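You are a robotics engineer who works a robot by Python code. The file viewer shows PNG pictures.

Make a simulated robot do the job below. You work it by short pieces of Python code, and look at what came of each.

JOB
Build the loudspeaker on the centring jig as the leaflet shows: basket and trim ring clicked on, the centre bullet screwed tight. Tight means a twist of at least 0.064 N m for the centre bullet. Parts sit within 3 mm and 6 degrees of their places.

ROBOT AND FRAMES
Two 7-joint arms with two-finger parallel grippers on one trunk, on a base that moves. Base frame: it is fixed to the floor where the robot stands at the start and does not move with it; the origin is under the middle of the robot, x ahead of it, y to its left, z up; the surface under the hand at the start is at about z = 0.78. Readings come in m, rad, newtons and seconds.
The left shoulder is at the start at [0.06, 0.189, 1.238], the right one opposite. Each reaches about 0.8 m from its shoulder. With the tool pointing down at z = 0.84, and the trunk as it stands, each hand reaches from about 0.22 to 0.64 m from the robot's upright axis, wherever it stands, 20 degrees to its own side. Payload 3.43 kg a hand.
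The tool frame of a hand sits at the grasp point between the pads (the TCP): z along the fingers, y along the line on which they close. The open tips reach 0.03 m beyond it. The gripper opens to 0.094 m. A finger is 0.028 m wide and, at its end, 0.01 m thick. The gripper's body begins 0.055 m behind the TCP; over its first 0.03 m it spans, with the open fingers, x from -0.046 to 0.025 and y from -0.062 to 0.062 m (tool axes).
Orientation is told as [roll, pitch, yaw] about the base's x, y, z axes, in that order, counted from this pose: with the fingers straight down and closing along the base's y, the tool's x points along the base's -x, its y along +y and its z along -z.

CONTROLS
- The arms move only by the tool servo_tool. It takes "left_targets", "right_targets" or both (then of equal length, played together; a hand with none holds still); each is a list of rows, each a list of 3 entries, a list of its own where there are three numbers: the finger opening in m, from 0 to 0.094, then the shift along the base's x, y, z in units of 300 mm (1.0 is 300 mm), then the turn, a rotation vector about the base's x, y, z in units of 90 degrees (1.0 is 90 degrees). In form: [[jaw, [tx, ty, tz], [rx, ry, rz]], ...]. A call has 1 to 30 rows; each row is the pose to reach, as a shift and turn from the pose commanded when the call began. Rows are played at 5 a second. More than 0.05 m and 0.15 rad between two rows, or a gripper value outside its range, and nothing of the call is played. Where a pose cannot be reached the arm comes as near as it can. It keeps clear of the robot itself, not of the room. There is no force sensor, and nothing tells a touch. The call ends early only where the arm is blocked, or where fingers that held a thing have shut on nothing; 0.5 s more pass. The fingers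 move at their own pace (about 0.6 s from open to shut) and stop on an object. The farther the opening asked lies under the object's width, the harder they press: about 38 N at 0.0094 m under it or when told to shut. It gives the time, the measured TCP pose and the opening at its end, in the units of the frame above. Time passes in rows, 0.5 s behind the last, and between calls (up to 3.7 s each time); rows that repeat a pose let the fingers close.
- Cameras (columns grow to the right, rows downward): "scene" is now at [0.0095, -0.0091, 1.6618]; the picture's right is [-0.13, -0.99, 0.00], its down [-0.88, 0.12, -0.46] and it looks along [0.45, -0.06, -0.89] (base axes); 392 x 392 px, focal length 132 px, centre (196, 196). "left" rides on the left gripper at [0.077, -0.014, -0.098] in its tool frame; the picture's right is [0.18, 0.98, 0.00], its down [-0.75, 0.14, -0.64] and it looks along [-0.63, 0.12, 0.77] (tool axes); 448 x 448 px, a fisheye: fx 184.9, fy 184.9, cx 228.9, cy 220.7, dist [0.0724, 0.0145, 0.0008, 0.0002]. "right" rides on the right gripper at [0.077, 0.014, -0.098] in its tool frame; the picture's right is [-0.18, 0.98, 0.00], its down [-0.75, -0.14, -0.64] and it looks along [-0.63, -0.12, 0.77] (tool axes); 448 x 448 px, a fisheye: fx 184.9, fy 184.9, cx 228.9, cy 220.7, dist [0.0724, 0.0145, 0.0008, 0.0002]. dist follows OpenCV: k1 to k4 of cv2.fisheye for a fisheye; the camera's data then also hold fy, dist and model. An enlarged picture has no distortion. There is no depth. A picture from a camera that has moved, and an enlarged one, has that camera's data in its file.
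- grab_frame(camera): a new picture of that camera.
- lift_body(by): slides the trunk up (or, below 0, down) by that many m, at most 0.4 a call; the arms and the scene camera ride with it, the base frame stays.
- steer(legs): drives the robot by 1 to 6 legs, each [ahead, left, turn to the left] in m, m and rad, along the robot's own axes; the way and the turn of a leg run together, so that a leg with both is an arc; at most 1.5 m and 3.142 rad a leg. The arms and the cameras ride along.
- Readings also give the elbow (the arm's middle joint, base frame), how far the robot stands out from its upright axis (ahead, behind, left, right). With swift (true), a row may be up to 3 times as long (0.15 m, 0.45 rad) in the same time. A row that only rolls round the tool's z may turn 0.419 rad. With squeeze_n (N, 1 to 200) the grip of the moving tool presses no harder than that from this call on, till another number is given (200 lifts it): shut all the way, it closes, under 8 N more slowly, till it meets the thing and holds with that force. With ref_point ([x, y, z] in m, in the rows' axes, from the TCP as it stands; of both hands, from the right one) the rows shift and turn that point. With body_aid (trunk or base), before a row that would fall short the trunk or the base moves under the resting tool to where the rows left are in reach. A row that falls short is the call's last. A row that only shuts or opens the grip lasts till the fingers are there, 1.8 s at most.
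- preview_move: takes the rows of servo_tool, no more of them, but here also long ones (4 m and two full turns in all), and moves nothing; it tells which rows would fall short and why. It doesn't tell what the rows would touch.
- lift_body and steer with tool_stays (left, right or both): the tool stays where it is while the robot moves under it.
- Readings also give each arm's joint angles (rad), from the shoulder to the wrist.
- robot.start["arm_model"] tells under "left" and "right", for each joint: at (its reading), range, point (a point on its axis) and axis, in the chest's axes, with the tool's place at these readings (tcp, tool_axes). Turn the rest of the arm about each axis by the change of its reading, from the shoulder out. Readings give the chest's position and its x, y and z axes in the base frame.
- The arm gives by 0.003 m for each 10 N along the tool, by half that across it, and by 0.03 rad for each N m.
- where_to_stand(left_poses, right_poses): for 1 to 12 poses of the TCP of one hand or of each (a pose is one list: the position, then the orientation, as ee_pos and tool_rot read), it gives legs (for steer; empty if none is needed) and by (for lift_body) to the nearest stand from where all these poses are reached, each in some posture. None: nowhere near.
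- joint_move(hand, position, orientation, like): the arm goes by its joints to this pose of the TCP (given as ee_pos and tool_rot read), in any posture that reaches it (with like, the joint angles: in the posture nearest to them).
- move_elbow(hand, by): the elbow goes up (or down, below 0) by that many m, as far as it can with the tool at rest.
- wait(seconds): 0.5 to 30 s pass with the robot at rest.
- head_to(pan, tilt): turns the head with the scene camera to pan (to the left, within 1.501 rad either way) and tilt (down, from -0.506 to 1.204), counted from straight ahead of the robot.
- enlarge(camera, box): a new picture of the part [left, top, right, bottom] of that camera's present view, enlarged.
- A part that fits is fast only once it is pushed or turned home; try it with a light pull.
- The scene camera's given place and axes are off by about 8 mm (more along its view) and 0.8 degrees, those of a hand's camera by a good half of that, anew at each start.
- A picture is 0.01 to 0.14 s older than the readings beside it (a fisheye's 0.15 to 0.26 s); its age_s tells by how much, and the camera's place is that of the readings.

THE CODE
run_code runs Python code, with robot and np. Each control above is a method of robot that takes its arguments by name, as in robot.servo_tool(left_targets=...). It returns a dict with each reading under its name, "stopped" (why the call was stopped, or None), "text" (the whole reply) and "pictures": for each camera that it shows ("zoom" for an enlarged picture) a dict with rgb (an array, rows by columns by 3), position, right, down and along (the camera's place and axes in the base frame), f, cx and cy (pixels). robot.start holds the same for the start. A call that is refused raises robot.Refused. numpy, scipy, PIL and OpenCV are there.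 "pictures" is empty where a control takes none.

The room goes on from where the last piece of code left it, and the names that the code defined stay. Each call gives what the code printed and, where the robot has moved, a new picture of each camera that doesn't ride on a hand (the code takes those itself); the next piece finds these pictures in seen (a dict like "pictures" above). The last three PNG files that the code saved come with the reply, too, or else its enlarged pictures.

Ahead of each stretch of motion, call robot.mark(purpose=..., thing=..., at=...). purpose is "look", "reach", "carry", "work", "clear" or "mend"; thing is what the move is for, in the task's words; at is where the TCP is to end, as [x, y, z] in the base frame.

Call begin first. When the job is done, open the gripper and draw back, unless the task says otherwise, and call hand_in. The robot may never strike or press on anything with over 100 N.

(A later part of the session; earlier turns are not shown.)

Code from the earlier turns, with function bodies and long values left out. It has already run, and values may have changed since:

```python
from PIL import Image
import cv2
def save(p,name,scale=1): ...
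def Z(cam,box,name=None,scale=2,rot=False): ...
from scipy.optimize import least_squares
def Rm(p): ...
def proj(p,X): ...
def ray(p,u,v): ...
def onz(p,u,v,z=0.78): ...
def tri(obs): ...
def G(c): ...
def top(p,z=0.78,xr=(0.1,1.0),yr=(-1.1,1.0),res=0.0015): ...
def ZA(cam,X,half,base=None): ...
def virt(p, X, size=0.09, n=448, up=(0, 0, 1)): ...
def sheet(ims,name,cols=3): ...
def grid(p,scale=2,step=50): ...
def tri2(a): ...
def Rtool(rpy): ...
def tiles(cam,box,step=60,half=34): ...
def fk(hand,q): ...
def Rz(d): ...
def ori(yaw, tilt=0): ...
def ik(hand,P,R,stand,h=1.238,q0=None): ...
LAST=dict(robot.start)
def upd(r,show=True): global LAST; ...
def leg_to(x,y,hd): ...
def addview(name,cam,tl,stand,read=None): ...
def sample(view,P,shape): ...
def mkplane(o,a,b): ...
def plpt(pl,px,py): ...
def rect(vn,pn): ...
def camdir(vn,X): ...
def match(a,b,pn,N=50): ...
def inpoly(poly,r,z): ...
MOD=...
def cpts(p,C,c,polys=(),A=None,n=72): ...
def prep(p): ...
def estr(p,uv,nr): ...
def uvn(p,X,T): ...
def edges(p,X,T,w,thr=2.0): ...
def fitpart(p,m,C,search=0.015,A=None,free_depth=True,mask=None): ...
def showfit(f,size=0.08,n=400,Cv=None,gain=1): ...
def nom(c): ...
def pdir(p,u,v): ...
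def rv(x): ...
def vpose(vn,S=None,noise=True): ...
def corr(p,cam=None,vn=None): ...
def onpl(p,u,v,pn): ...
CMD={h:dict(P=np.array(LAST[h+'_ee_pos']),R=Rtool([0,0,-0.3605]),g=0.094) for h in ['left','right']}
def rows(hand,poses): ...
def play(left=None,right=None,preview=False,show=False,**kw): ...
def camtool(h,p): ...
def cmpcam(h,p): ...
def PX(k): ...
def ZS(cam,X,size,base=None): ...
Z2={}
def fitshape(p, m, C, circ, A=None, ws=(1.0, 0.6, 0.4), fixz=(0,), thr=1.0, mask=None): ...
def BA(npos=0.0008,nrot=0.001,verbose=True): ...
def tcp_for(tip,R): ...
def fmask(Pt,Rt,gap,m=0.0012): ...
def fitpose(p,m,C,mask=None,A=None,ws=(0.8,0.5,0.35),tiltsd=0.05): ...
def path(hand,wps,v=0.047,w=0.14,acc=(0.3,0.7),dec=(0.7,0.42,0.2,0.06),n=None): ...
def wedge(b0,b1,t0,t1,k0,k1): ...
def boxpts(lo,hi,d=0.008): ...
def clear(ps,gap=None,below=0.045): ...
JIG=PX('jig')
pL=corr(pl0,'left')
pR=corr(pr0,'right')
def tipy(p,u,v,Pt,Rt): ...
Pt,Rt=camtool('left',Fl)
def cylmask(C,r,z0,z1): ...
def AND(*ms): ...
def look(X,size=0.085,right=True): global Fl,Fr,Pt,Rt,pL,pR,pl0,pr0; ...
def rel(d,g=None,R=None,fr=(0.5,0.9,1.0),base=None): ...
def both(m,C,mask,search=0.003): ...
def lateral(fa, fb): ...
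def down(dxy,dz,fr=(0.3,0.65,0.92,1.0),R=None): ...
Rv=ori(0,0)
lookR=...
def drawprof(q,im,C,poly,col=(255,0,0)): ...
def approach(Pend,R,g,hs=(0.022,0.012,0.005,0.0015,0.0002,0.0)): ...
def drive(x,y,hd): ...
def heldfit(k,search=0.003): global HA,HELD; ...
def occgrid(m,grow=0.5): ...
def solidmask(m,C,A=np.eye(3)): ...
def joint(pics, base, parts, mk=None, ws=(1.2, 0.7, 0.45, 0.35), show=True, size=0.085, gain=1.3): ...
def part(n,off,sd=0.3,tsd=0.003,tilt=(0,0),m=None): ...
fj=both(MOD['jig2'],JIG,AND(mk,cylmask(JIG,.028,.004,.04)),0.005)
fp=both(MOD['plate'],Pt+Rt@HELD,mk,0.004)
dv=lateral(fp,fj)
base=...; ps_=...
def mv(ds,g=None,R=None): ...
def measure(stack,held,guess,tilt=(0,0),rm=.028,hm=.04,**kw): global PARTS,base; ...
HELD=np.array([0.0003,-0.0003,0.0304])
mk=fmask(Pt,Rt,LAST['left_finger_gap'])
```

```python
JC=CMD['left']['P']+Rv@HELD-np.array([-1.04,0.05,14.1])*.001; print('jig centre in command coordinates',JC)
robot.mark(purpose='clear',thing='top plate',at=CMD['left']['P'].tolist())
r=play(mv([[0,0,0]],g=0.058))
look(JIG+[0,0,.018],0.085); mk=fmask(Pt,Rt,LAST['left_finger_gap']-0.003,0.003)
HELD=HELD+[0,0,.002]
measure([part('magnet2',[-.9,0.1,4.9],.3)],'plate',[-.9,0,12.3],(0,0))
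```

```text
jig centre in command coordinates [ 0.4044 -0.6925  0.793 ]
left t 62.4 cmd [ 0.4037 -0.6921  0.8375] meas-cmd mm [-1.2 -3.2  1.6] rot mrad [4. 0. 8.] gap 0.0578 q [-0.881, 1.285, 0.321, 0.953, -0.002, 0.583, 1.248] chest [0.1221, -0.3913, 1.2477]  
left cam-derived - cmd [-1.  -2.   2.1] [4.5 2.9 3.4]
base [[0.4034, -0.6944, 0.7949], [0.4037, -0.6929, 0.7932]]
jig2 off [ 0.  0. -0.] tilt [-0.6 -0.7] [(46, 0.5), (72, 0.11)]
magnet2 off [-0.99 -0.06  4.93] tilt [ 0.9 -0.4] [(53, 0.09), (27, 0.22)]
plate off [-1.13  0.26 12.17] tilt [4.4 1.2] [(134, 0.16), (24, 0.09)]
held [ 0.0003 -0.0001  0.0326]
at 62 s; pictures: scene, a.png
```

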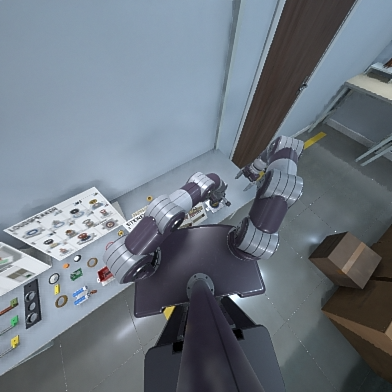

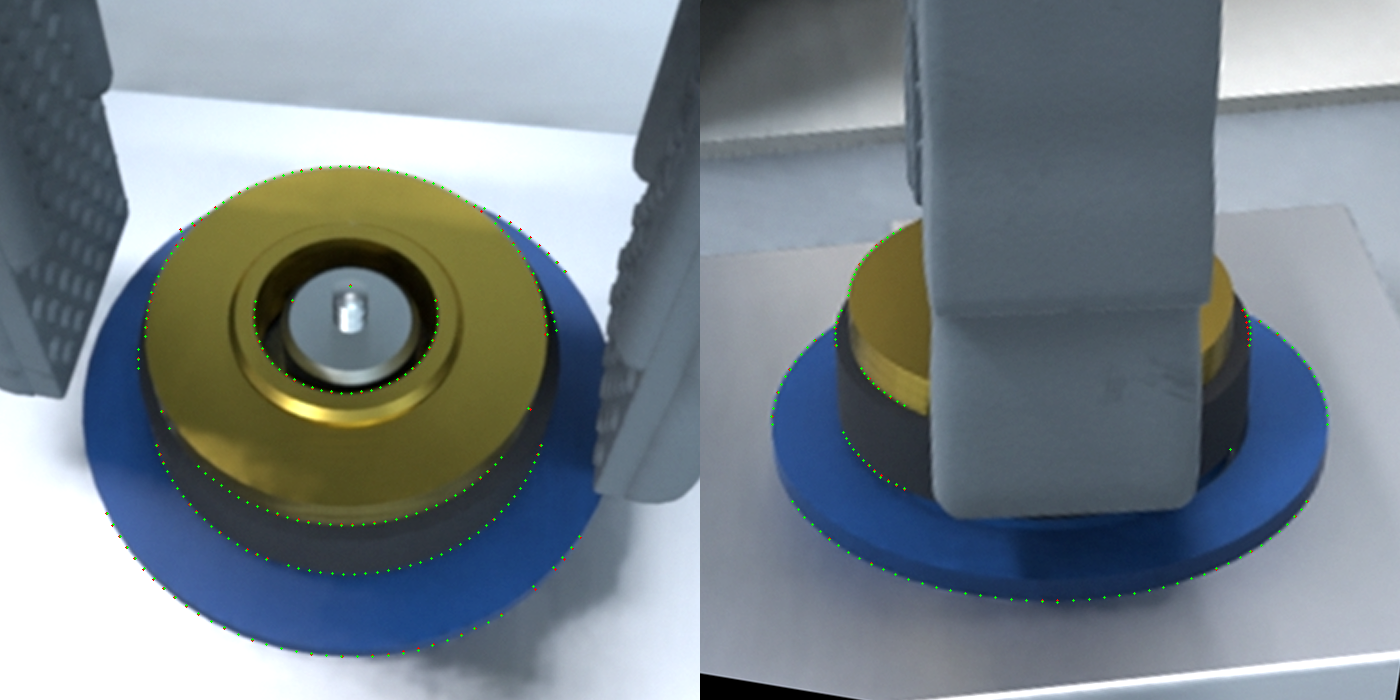

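```python
OFF=np.array([0.001,0.002,-0.001]); B=PX('basket')
ps=path('left',[([0.404,-0.690,0.95],Rv,.06),([0.42,-0.61,1.095],Rv,.064),([0.48,-0.38,1.125],Rv,.07),([0.475,-0.17,1.12],Rv,.072),([0.452,-0.072,1.03],Rv,.072),(B+OFF+[0,0,0.058],Rv,.072)],v=0.048,dec=(0.7,0.42,0.2,0.06,0.01))
clear(ps,below=0)
r=play(ps,preview=True)
if 'every row' in r['text']:
    robot.mark(purpose='reach',thing='basket',at=(B+[0,0,0.04]).tolist())
    r=play(ps)
    look(B+[0,0,.012],0.09,right=False); mk=fmask(Pt,Rt,LAST['left_finger_gap'])
    fb=fitpart(pL,MOD['basket'],B,0.006,mask=mk); print(fb['C'],'rel',fb['C']-Pt,np.median(abs(fb['res'])))
    im=lookR(); sheet([showfit(fb,0.08,700,gain=1.6),im],'a.png',2)
```

```text
27 rows; clearance mm [41 42 43 45 49 47 51 45 39 38 42 44 45 44 43 41 32 18 32 38 41 42 42 42
 42 42 42]
every row is in reach
left t 68.8 cmd [ 0.4494 -0.0687  0.838 ] meas-cmd mm [ 1.2 -3.5  0.8] rot mrad [ 0. -1.  5.] gap 0.0729 q [1.023, 0.737, 0.927, 1.607, -0.014, -0.129, -0.644] chest [0.1223, -0.3885, 1.2472]  
left cam-derived - cmd [ 0.9 -1.7 -0.1] [0.2 0.8 5. ]
[ 0.4482 -0.0717  0.7808] rel [-0.0021 -0.0013 -0.0571] 0.6049478896385576
at 69 s; pictures: scene, a.png
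```

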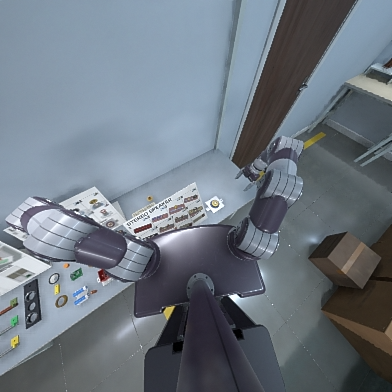

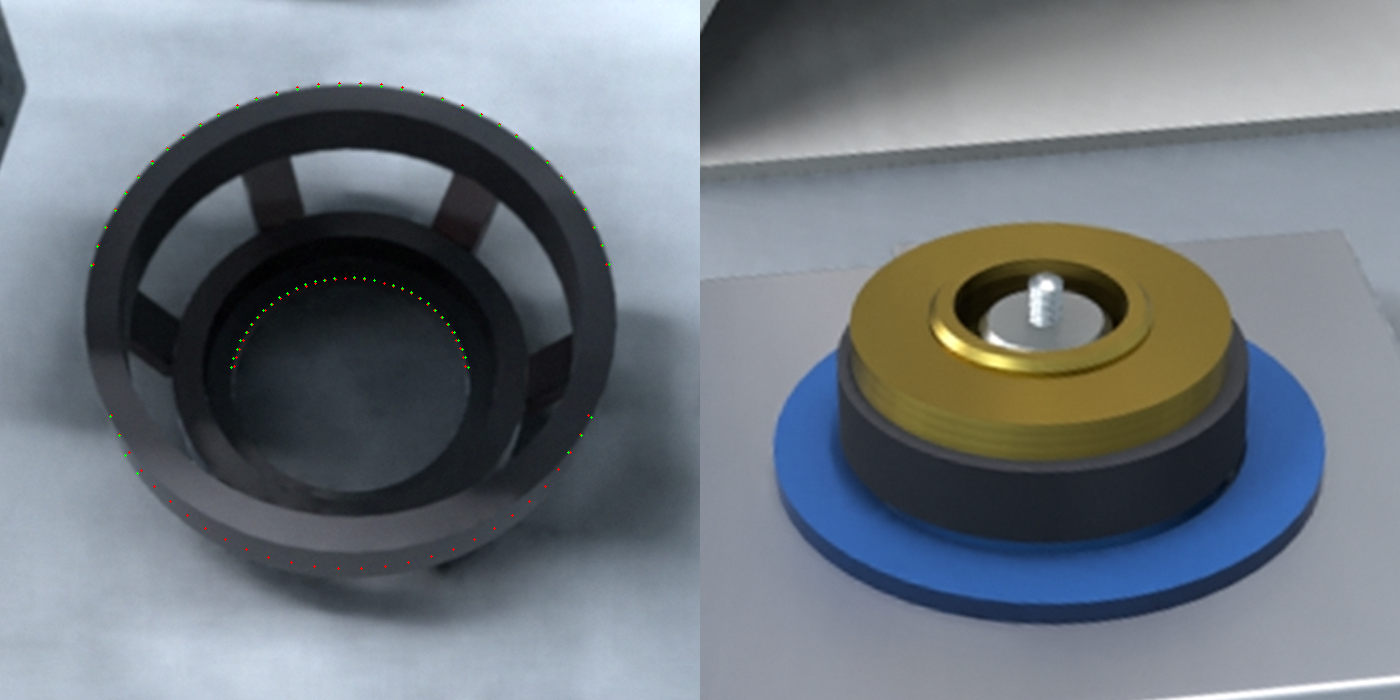

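```python
C=np.array([0.4478,-0.0718,0.7805])
f=fitshape(pL,None,C,[(27.9,21,[(-180,-85),(85,180)]),(27.9,21,[(-50,50)]),(27.9,13.3,[(-55,55)]),(24.3,21),(24.3,13.3,[(-180,-165),(150,180),(-140,-105),(95,130)]),(20,6,[(-180,-165),(150,180),(-140,-105),(95,130)]),(16.5,6,'far'),(14,0,[(-180,-110),(110,180)])],ws=(1.2,.8,.5,.35),thr=0.7)
print(f['C']-Pt)
ims=[showfit(f,0.07,700,gain=2.2)]
pv=corr(Z2['left','basket'],vn='l2'); f2=fitshape(pv,None,PX('basket'),[(27.9,21,[(-180,-85),(85,180)]),(27.9,21,[(-50,50)]),(27.9,13.3,[(-55,55)]),(20,0,[(-60,60)])],ws=(.8,.5,.35),thr=0.7); ims.append(showfit(f2,0.07,700,gain=2.2))
sheet(ims,'b.png',2)
MOD['plate2']=dict(polys=MOD['plate']['polys'],circ=[(23,7.9,[(-180,-85),(85,180)]),(23,2.8,[(-70,70)]),(10.5,9.9)])
MOD['pole2']=dict(polys=[[(-1,0),(8,0),(8,18.25),(6.9,19.25),(2,19.25),(2,25.6),(-1,25.6)]],circ=[(8.05,18.25,[(-140,-80),(80,140)])])
b=fitpart(pR,MOD['jig2'],JIG,0.004,mask=cylmask(JIG,.027,0,.022))
_=joint([pR],[b['C']],[part('jig2',[0,0,0],.01,.002),part('magnet2',[-1,0,4.9],[1,.05,1]),part('plate2',[-1.1,.1,12.1],[1,.05,1]),part('pole2',[-.4,0,.5],[1,.05,1])],size=0.07)
```

```text
[ 0.4479 -0.0718  0.7805] [(np.float64(28.13), np.float64(21.0), 64), (np.float64(28.15), np.float64(20.85), 32), (np.float64(28.11), np.float64(12.64), 33), (np.float64(24.55), np.float64(21.06), 113), (np.float64(24.62), np.float64(13.32), 38), (np.float64(20.59), np.float64(5.98), 38), (np.float64(17.02), np.float64(5.95), 56), (np.float64(14.21), np.float64(0.77), 46)] 0.09
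[-0.0025 -0.0014 -0.0574]
[ 0.4475 -0.0702  0.781 ] [(np.float64(28.0), np.float64(21.0), 61), (np.float64(28.06), np.float64(20.95), 34), (np.float64(28.43), np.float64(13.22), 33), (np.float64(20.46), np.float64(-0.99), 37)] 0.09
base [[0.4032, -0.6935, 0.7936]]
jig2 off [-0.  0. -0.] tilt [0.8 0.6] [(72, 0.08)]
magnet2 off [-0.81 -0.02  4.93] tilt [1.5 0.3] [(60, 0.26)]
plate2 off [-1.01  0.11 12.35] tilt [1.5 0.8] [(166, 0.09)]
pole2 off [-0.45  0.    0.8 ] tilt [-0.1 -0.2] [(15, 0.33)]
at 69 s; pictures: b.png, a.png
```

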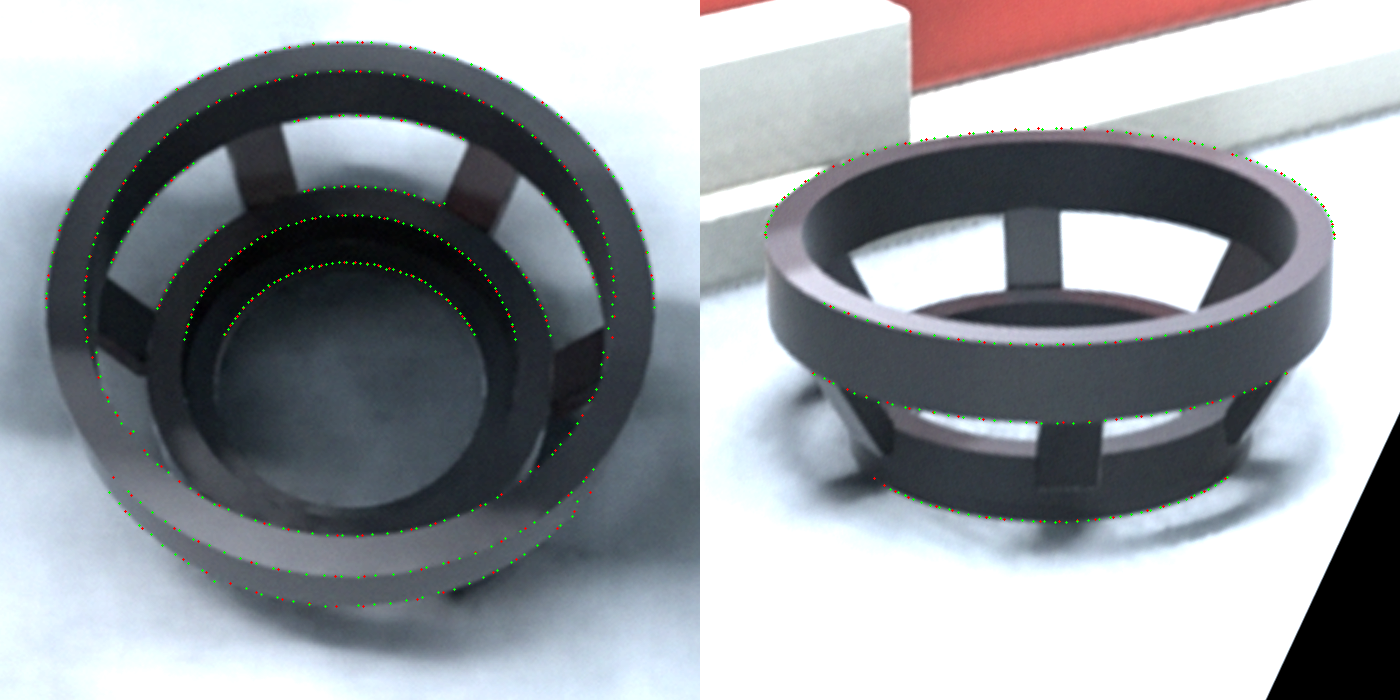

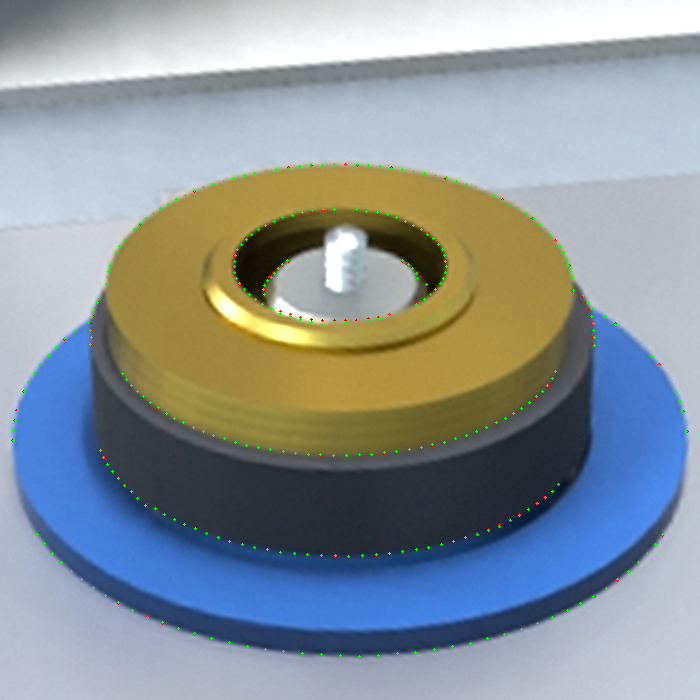

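```python
MOD['basket']=dict(polys=[[(24.45,14),(28,14),(28,22),(24.45,22)],[(13.9,0),(20.5,0),(20.5,7),(17,7),(17,2),(13.9,2)]],circ=[(28,22,[(-180,-85),(85,180)]),(28,14,[(-65,65)]),(24.45,22),(24.45,14.1,[(-180,-165),(150,180),(-140,-105),(95,130)])])
MOD['basket']['circ1']=[(28,22,[(-180,-85),(85,180)]),(28,14,[(-75,75)]),(24.45,22),(20.5,0,[(-70,70)])]
ps=rel([-0.0025,-0.0014,-0.0168],g=0.066,fr=(0.3,0.7,0.93,1.0)); ps+=[(ps[-1][0],ps[-1][1],0.042)]
r=play(ps)
HELD=np.array([0,0,0.041]); _=heldfit('basket')
```

```text
left t 70.4 cmd [ 0.4469 -0.0701  0.8212] meas-cmd mm [-2.4 -2.6  1.1] rot mrad [ 2. -3.  6.] gap 0.0549 q [1.03, 0.791, 0.941, 1.567, -0.009, -0.162, -0.654] chest [0.1223, -0.3884, 1.2472]  
left cam-derived - cmd [-1.9 -2.1 -0.5] [ 2.2 -2.5  3.8]
held [-0.0004 -0.0002  0.0406] axis in tool [-0.0034  0.0004 -1.    ] res 0.20475134158527897
at 70 s; pictures: scene, a.png
```

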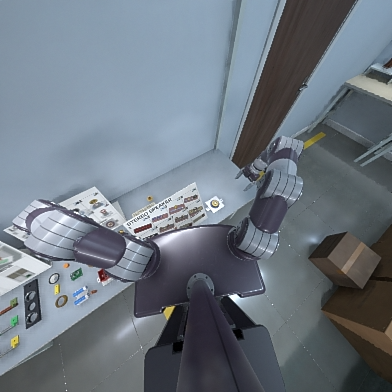

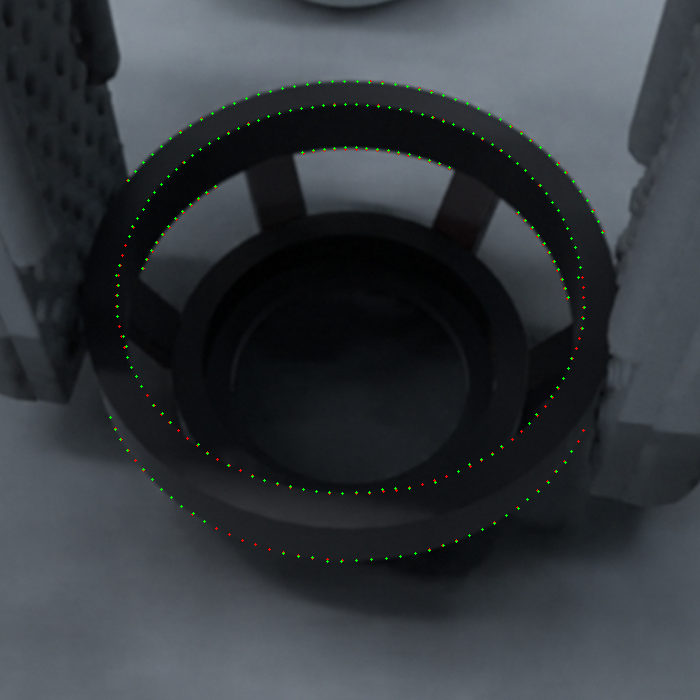

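```python
def scalemod(m,s):
    o=dict(polys=[[(r*s,z*s) for r,z in pl] for pl in m['polys']])
    for k in m:
        if k.startswith('circ'): o[k]=[(c[0]*s,c[1]*s)+tuple(c[2:]) for c in m[k]]
    return o
MOD['basket']=scalemod(MOD['basket'],1.003); HELD=np.array([-0.0006,-0.0002,0.041])
g=0.042; Pj=JC+[-0.001,0,0.0265]-Rv@HELD
ps=path('left',[([0.450,-0.066,1.05],Rv,g),([0.475,-0.16,1.14],Rv,g),([0.48,-0.38,1.14],Rv,g),([0.42,-0.61,1.11],Rv,g),(Pj+[0,0.002,0.11],Rv,g),(Pj+[0,0,0.036],Rv,g)],v=0.048,acc=(0.15,0.45,0.8),dec=(0.8,0.5))+approach(Pj,Rv,g,(0.02,0.009,0.003,0.0005,0))
clear(ps,0.056,0.042)
robot.mark(purpose='carry',thing='basket',at=(Pj-[0,0,.0065]).tolist())
r=play(ps)
look(JIG+[0,0,.028],0.09); mk=fmask(Pt,Rt,LAST['left_finger_gap'])
MOD['plate3']=dict(polys=MOD['plate']['polys'],circ=[(23,7.9,[(-130,-85),(85,130)]),(23,2.8,[(-70,70)])],circ0=[(10.5,9.9),(23,2.8,[(-70,70)])])
STK=[part('magnet2',[-.9,0.0,4.9],.3),part('plate3',[-1.05,0.15,12.2],.3)]
measure(STK,'basket',[-1,0,27],hm=.055,rm=.031,gain=2)
```

```text
30 rows; clearance mm [41 42 43 44 45 47 55 42 37 46 48 48 48 48 47 44 39 37 39 42 49 56 48 45
 44 43 42 42 42 42]
left t 77.7 cmd [ 0.4028 -0.6923  0.8605] meas-cmd mm [-0.2 -1.5 -0.4] rot mrad [ 2. -3.  6.] gap 0.0549 q [-0.883, 1.204, 0.36, 0.988, -0.007, 0.588, 1.255] chest [0.1226, -0.3906, 1.2476]  
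left cam-derived - cmd [-1.4 -2.5 -0.3] [ 2.3 -2.6  5.1]
base [[0.403, -0.6942, 0.7942], [0.4037, -0.694, 0.7933]]
jig2 off [ 0. -0.  0.] tilt [0.5 0.6] [(46, 0.36), (72, 0.17)]
magnet2 off [-0.92  0.03  4.88] tilt [1.6 0.5] [(50, 0.08), (60, 0.22)]
plate3 off [-1.04  0.42 12.2 ] tilt [-0.8 -3.2] [(84, 0.21), (59, 0.11)]
basket off [-0.6  -0.63 24.85] tilt [3.3 1.3] [(236, 0.26), (119, 0.23)]
held [-0.001  -0.0001  0.0412]
at 78 s; pictures: scene, a.png
```

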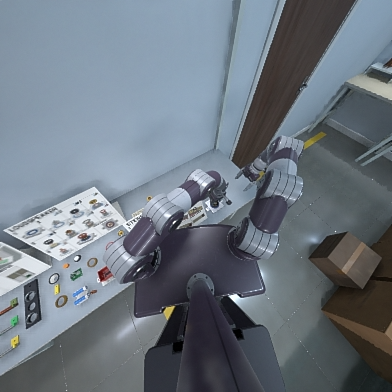

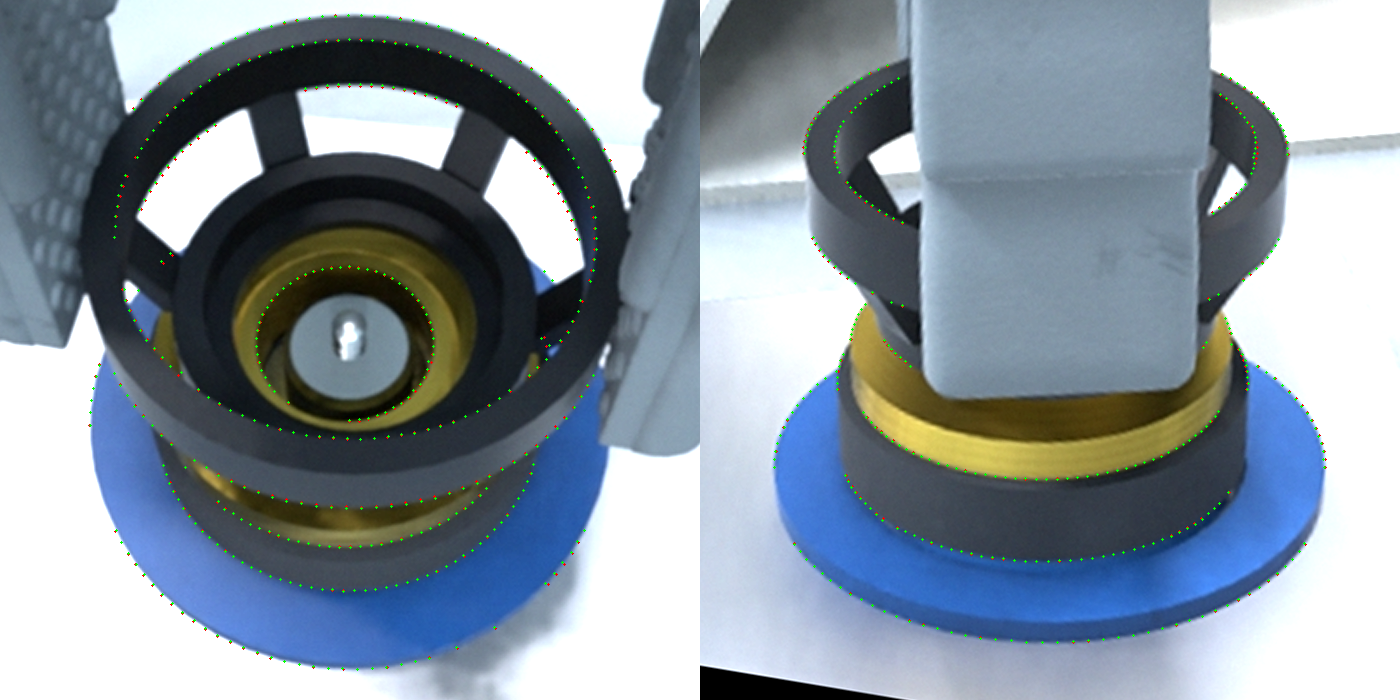

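```python
HELD=np.array([-0.001,-0.0001,0.0412])
r=play(mv([[-.3,.9,-1.2],[-.3,.9,-3.4],[-.3,.9,-4.7],[-.3,.9,-4.8]]))
look(JIG+[0,0,.025],0.09); mk=fmask(Pt,Rt,LAST['left_finger_gap'])
STK=[part('magnet2',[-.9,0.0,4.9],.5),part('plate3',[-1.05,0.35,12.2],.5)]
measure(STK,'basket',[-1,0.3,21],hm=.055,rm=.031,gain=2)
```

```text
left t 78.7 cmd [ 0.4025 -0.6914  0.8557] meas-cmd mm [-1.4 -2.2  0.4] rot mrad [ 2. -3.  6.] gap 0.0549 q [-0.883, 1.211, 0.361, 0.986, -0.007, 0.583, 1.255] chest [0.1226, -0.3906, 1.2476]  
left cam-derived - cmd [-1.1 -1.5  1.1] [ 1.9 -2.7  6.6]
base [[0.4024, -0.6941, 0.7946], [0.4038, -0.6935, 0.7928]]
jig2 off [-0. -0. -0.] tilt [0.2 0.6] [(48, 0.31), (72, 0.1)]
magnet2 off [-0.26  0.28  4.87] tilt [3.8 2.3] [(47, 0.12), (56, 0.24)]
plate3 off [ 0.14  0.68 12.24] tilt [-1.4 -2.6] [(87, 0.21), (56, 0.1)]
basket off [-0.16  1.15 21.33] tilt [4.  0.4] [(234, 0.24), (118, 0.2)]
held [-0.0008 -0.0001  0.0409]
at 79 s; pictures: scene, a.png
```

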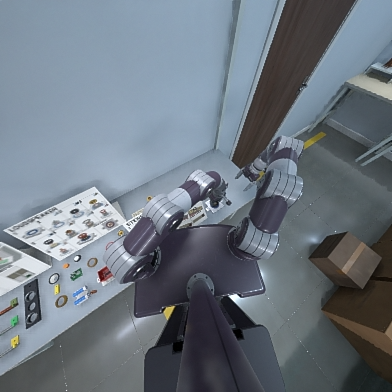

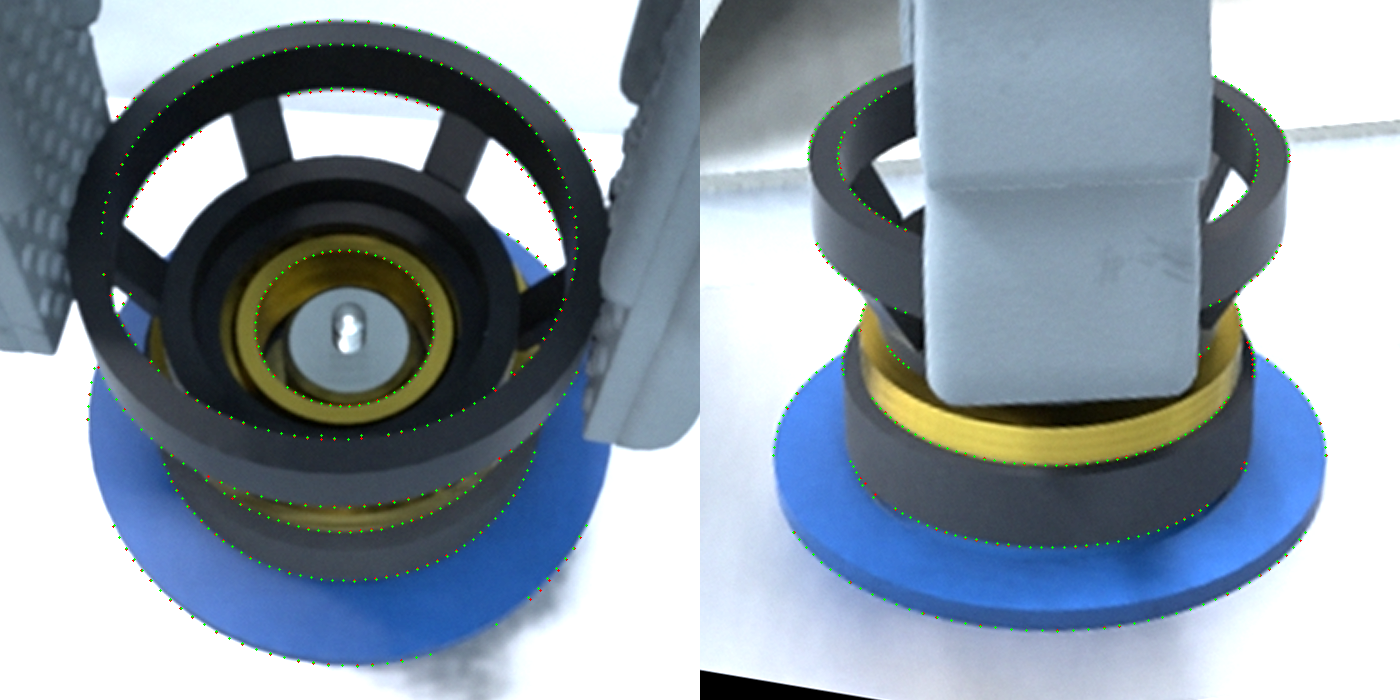

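```python
PSEAT=CMD['left']['P']+[0,-0.0006,0]
robot.mark(purpose='work',thing='basket',at=PSEAT.tolist())
r=play(mv([[0,-.5,-1.5],[0,-.6,-3.5],[0,-.6,-5.3],[0,-.6,-6],[0,-.6,-6.05]]))
look(JIG+[0,0,.025],0.09); mk=fmask(Pt,Rt,LAST['left_finger_gap'])
STK=[part('magnet2',[-.2,0.2,4.9],.5),part('plate3',[0.1,0.4,12.2],.5)]
measure(STK,'basket',[0,0.6,20.3],hm=.055,rm=.031,gain=2)
```

```text
left t 79.8 cmd [ 0.4025 -0.692   0.8497] meas-cmd mm [-0.7 -3.   6.3] rot mrad [ 2. -3.  6.] gap 0.0549 q [-0.883, 1.223, 0.354, 0.974, -0.009, 0.59, 1.255] chest [0.1218, -0.3914, 1.248]  
left cam-derived - cmd [ 0.4 -0.2  4.9] [ 1.5 -3.   7.5]
base [[0.4038, -0.693, 0.7934], [0.4038, -0.6935, 0.7928]]
jig2 off [ 0. -0.  0.] tilt [0.7 0.7] [(52, 0.37), (72, 0.11)]
magnet2 off [-0.25  0.29  4.86] tilt [4.4 1.8] [(47, 0.1), (55, 0.19)]
plate3 off [ 0.09  0.78 12.17] tilt [-0.1 -1.7] [(85, 0.2), (50, 0.11)]
basket off [ 0.07  0.78 20.11] tilt [3.1 0.2] [(229, 0.19), (117, 0.18)]
held [-0.0009 -0.0001  0.041 ]
at 80 s; pictures: scene, a.png
```

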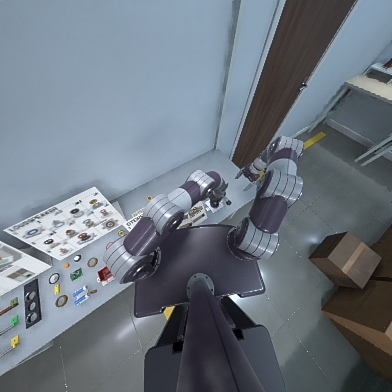

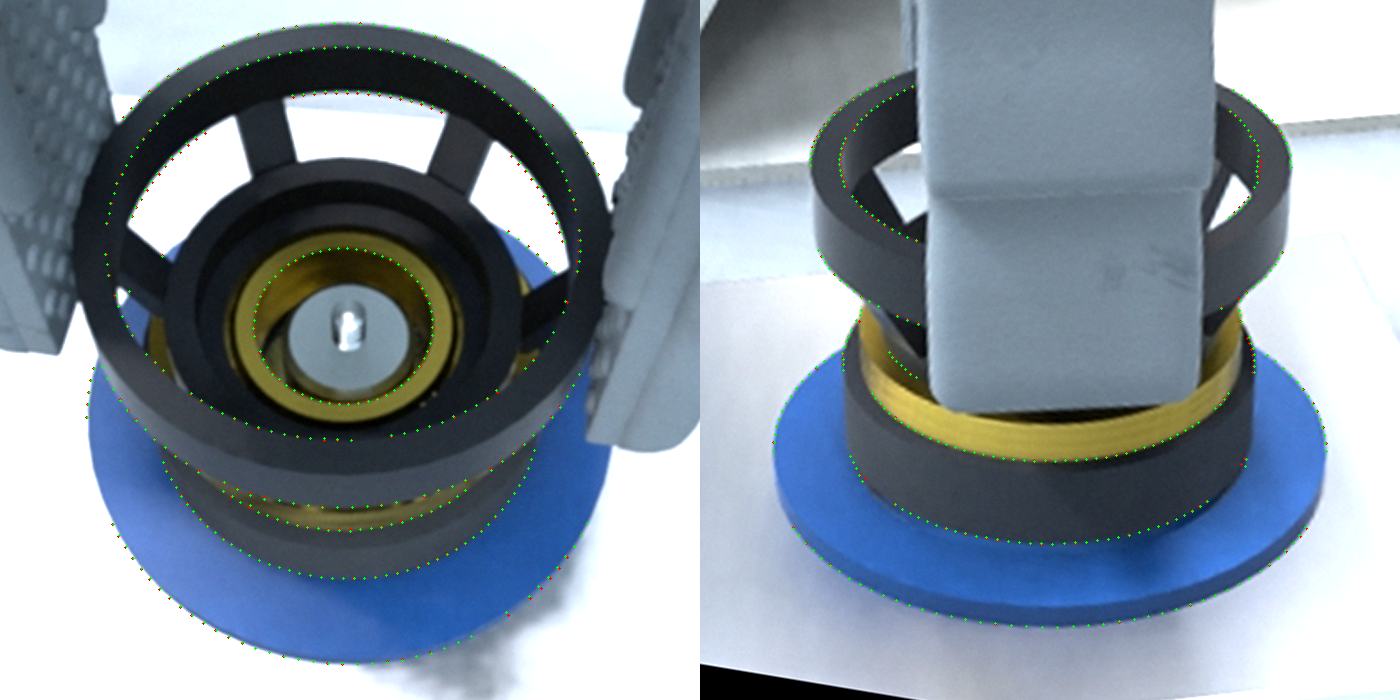

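```python
r=play(mv([[0,0,2.5],[-.1,-.2,5.5],[-.3,-.4,7.2],[-.3,-.4,7.7],[-.3,-.4,7.75]]))
look(JIG+[0,0,.025],0.09); mk=fmask(Pt,Rt,LAST['left_finger_gap']); Image.open('a.png').save('b.png')
STK=[part('magnet2',[-.2,0.2,4.9],1),part('plate3',[0,0.4,13],2,.02)]
measure(STK,'basket',[0,0.4,21.3],hm=.055,rm=.031,gain=2)
```

```text
left t 81.1 cmd [ 0.4022 -0.6924  0.8574] meas-cmd mm [-0.4 -3.8  1.2] rot mrad [ 4. -3.  6.] gap 0.0549 q [-0.885, 1.213, 0.354, 0.979, -0.007, 0.592, 1.257] chest [0.1219, -0.39, 1.2476]  
left cam-derived - cmd [-0.3 -2.8  0.4] [ 3.8 -2.2  6.1]
base [[0.4029, -0.695, 0.7936], [0.4038, -0.6934, 0.7928]]
jig2 off [-0.  0. -0.] tilt [0.4 0.3] [(51, 0.32), (72, 0.12)]
magnet2 off [-0.18  0.32  4.87] tilt [4.2 2.4] [(48, 0.12), (55, 0.22)]
plate3 off [-0.05 -0.08 15.02] tilt [ 3.6 -3.4] [(75, 0.27), (51, 0.07)]
basket off [-0.06 -0.12 23.14] tilt [ 4.5 -0.6] [(226, 0.19), (118, 0.18)]
held [-0.0008 -0.0002  0.0411]
at 81 s; pictures: scene, b.png, a.png
```

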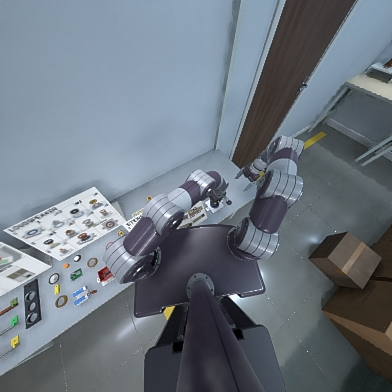

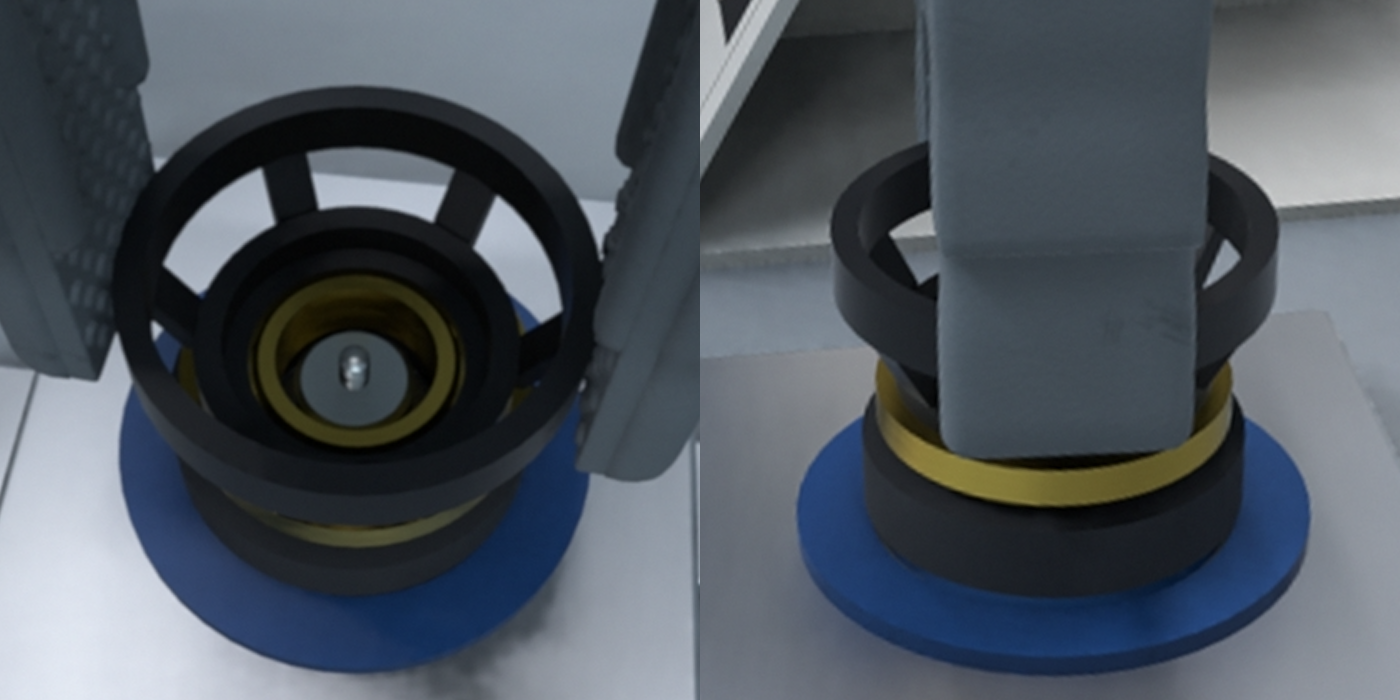

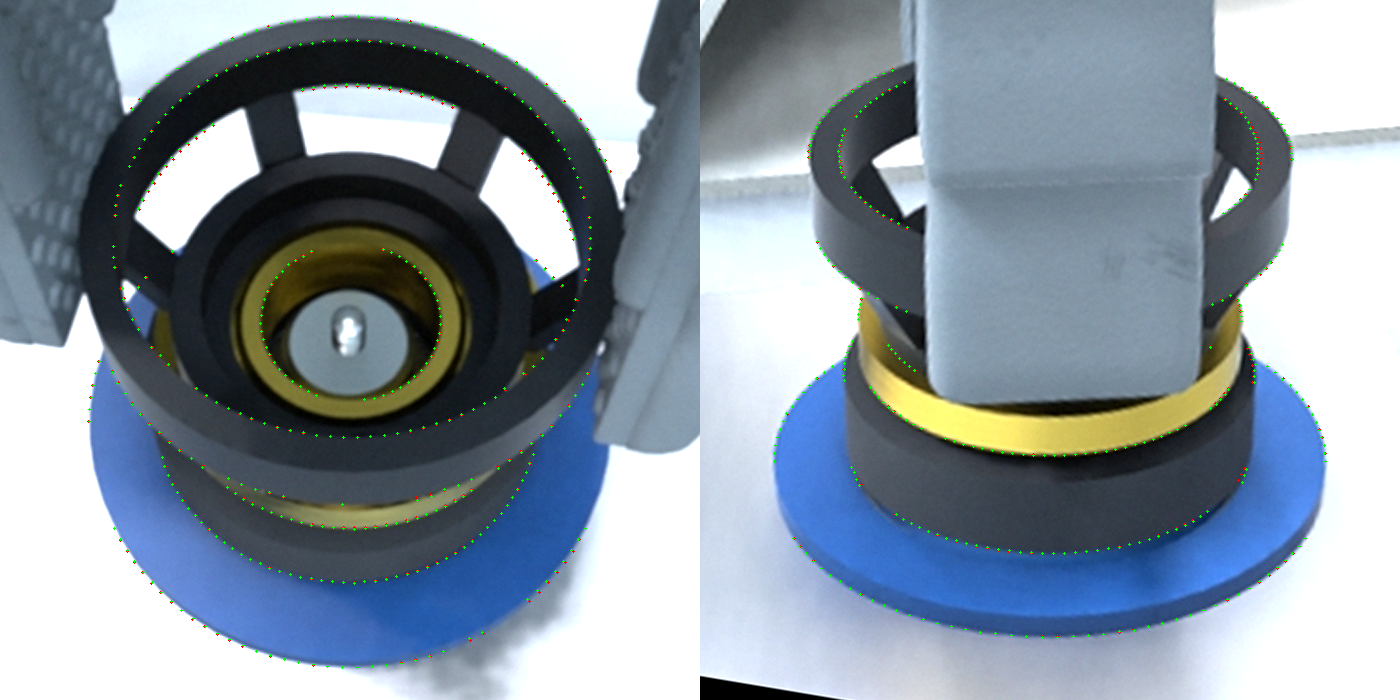

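```python
r=play(mv([[-.15,.25,-.8],[-.15,.25,-2.4],[-.15,.25,-3.1],[-.15,.25,-3.15]]))
look(JIG+[0,0,.025],0.09); mk=fmask(Pt,Rt,LAST['left_finger_gap'])
MOD['pole3']=dict(polys=MOD['pole2']['polys'],circ=[],circ0=[(6.95,19.25)])
STK=[part('magnet2',[-.2,0.2,4.9],1),part('pole3',[-.3,.2,.55],[1,1,.02]),part('plate3',[0,0.2,12.3],2,.02)]
measure(STK,'basket',[0,0.2,20.3],hm=.055,rm=.031,gain=2)
```

```text
left t 82.0 cmd [ 0.4021 -0.6921  0.8543] meas-cmd mm [-1.  -2.9  0.8] rot mrad [ 2. -3.  6.] gap 0.0549 q [-0.885, 1.218, 0.358, 0.977, -0.007, 0.586, 1.257] chest [0.1218, -0.39, 1.2476]  
left cam-derived - cmd [-0.1 -1.4  2. ] [ 0.7 -3.6  5.9]
base [[0.4042, -0.6937, 0.7948], [0.4037, -0.6936, 0.793]]
jig2 off [ 0.  0. -0.] tilt [0.5 1.1] [(55, 0.43), (72, 0.09)]
magnet2 off [-0.87 -0.16  4.85] tilt [3.  2.1] [(46, 0.08), (58, 0.22)]
pole3 off [-0.16  0.18  0.56] tilt [-4.4 -0.8] [(59, 0.81)]
plate3 off [-1.19  0.02 12.42] tilt [ 1.6 -4.9] [(86, 0.23), (53, 0.07)]
basket off [-1.22 -0.01 20.41] tilt [3.9 0.2] [(222, 0.2), (117, 0.16)]
held [-0.0008 -0.0002  0.041 ]
at 82 s; pictures: scene, a.png
```

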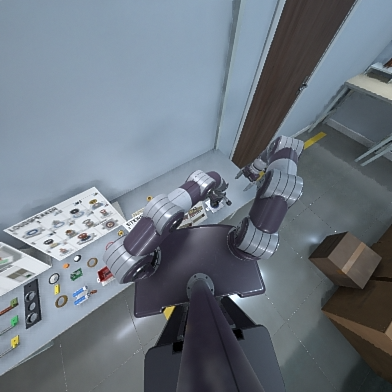

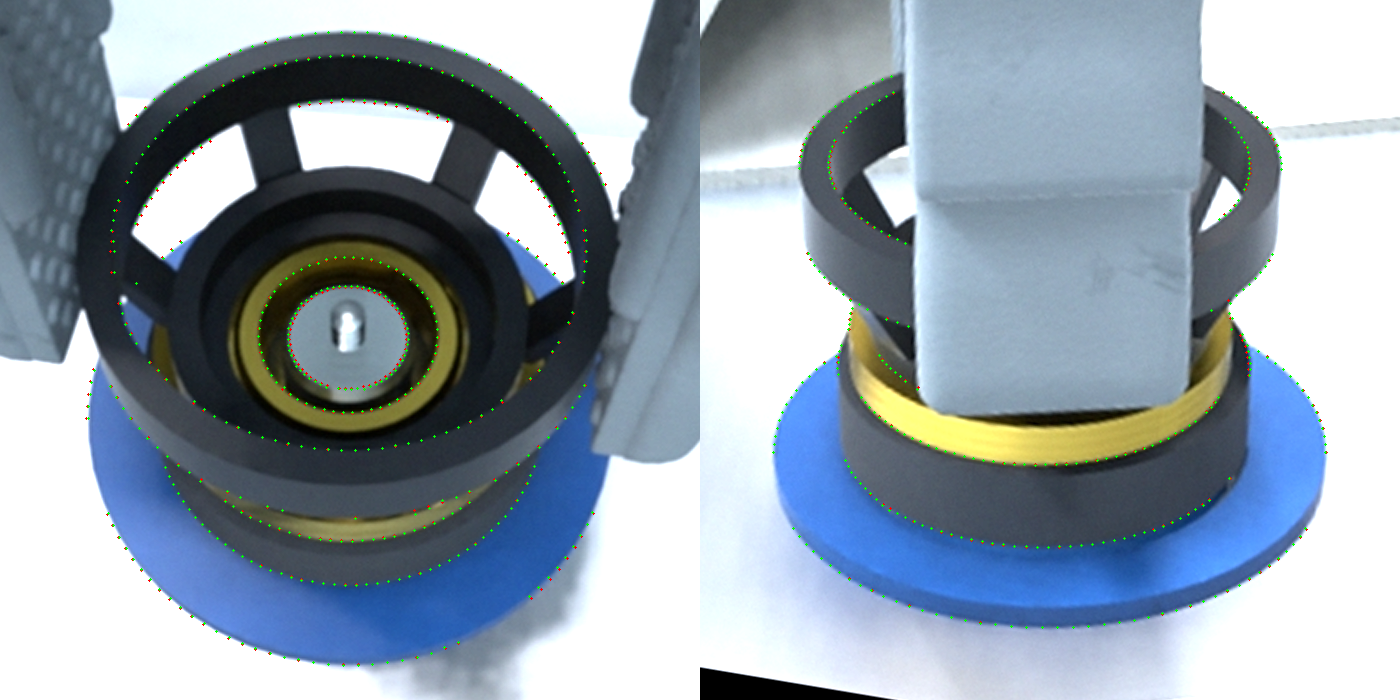

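```python
r=play(mv([[.5,.1,0],[.85,.15,0],[.9,.15,0]]))
look(JIG+[0,0,.025],0.09); mk=fmask(Pt,Rt,LAST['left_finger_gap'])
MOD['pole3']=dict(polys=MOD['pole2']['polys'],circ=[],circ0=[(7.15,19.25)])
STK=[part('magnet2',[-.5,0.0,4.9],1),part('pole3',[-.3,.2,.7],[1,1,.02]),part('plate3',[-.5,0.2,12.3],2,.02)]
measure(STK,'basket',[-.5,0.2,20.3],hm=.055,rm=.031,gain=2)
```

```text
left t 82.7 cmd [ 0.403  -0.692   0.8543] meas-cmd mm [-1.6 -2.8  1.4] rot mrad [ 2. -3.  6.] gap 0.0549 q [-0.881, 1.218, 0.358, 0.977, -0.007, 0.586, 1.253] chest [0.1218, -0.3899, 1.2476]  
left cam-derived - cmd [-0.5 -3.   0.2] [ 1.3 -1.9  4.2]
base [[0.4031, -0.6956, 0.7933], [0.4038, -0.6936, 0.7929]]
jig2 off [-0. -0. -0.] tilt [0.8 0.9] [(51, 0.36), (72, 0.12)]
magnet2 off [-0.19  0.23  4.84] tilt [4.  2.1] [(49, 0.1), (54, 0.2)]
pole3 off [-0.26  0.2   0.7 ] tilt [-1.1 -0.1] [(60, 0.08)]
plate3 off [ 0.32  0.61 12.2 ] tilt [-1. -6.] [(85, 0.18), (44, 0.11)]
basket off [ 0.3   0.55 20.15] tilt [4.6 0.7] [(233, 0.22), (118, 0.16)]
held [-0.0008 -0.0001  0.041 ]
at 83 s; pictures: scene, a.png
```

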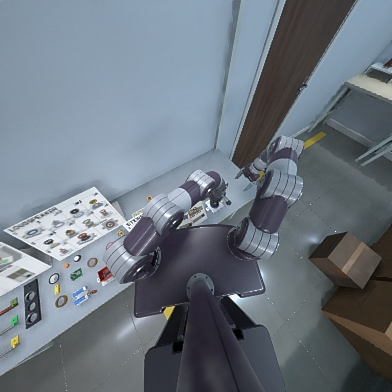

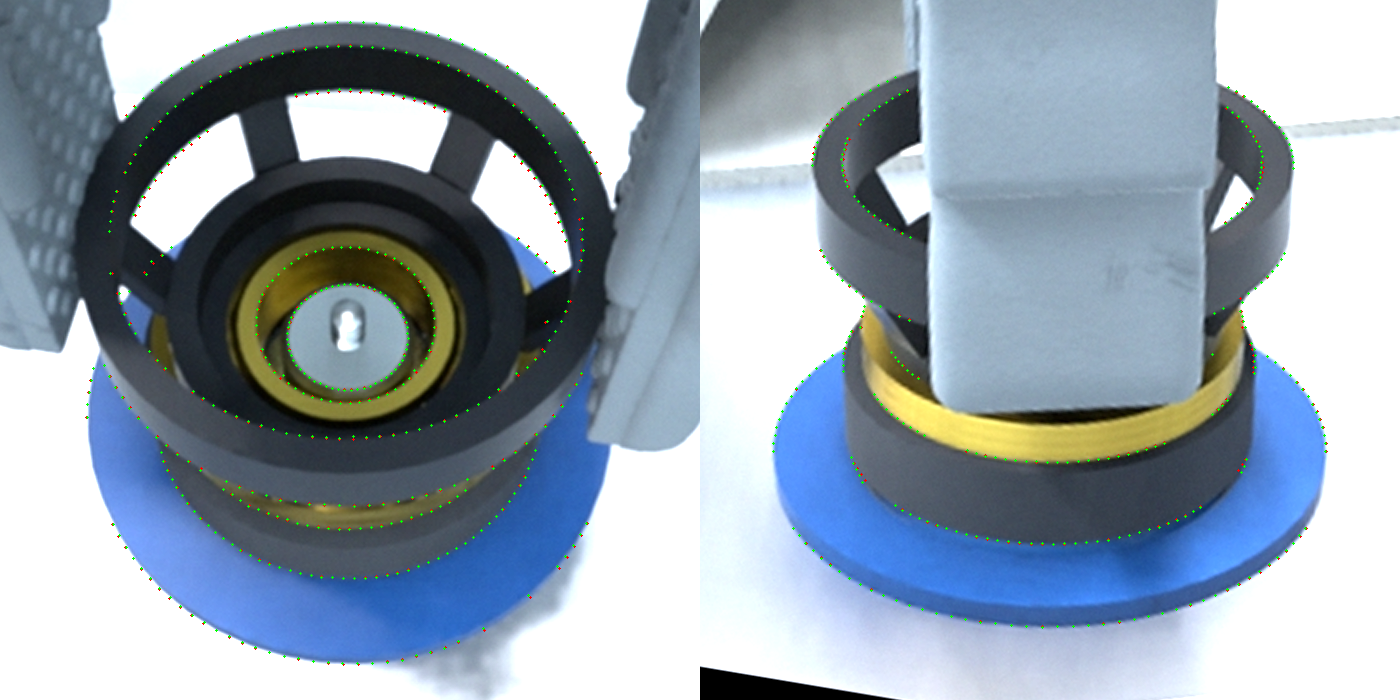

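```python
r=upd(robot.wait(seconds=0.5),False); print(r['time'],r['left_joint angles'],r['chest position'])
look(JIG+[0,0,.025],0.09); mk=fmask(Pt,Rt,LAST['left_finger_gap'])
measure(STK,'basket',[-.2,0.2,20.3],hm=.055,rm=.031,gain=2)
```

```text
83.2 [-0.883, 1.218, 0.358, 0.977, -0.007, 0.586, 1.253] [0.1218, -0.3899, 1.2476]
left cam-derived - cmd [-0.5 -2.9  0.2] [ 1.4 -2.3  4.3]
base [[0.403, -0.6956, 0.7933], [0.4038, -0.6936, 0.7929]]
jig2 off [-0. -0. -0.] tilt [0.6 0.9] [(47, 0.29), (72, 0.11)]
magnet2 off [-0.15  0.25  4.84] tilt [3.9 2.4] [(48, 0.12), (55, 0.21)]
pole3 off [-0.28  0.2   0.7 ] tilt [-0.9 -0.2] [(60, 0.08)]
plate3 off [ 0.38  0.61 12.2 ] tilt [-1.7 -5.8] [(85, 0.18), (46, 0.13)]
basket off [ 0.35  0.57 20.15] tilt [4.4 0.4] [(233, 0.23), (119, 0.16)]
held [-0.0008 -0.0001  0.041 ]
at 83 s; pictures: scene, a.png
```

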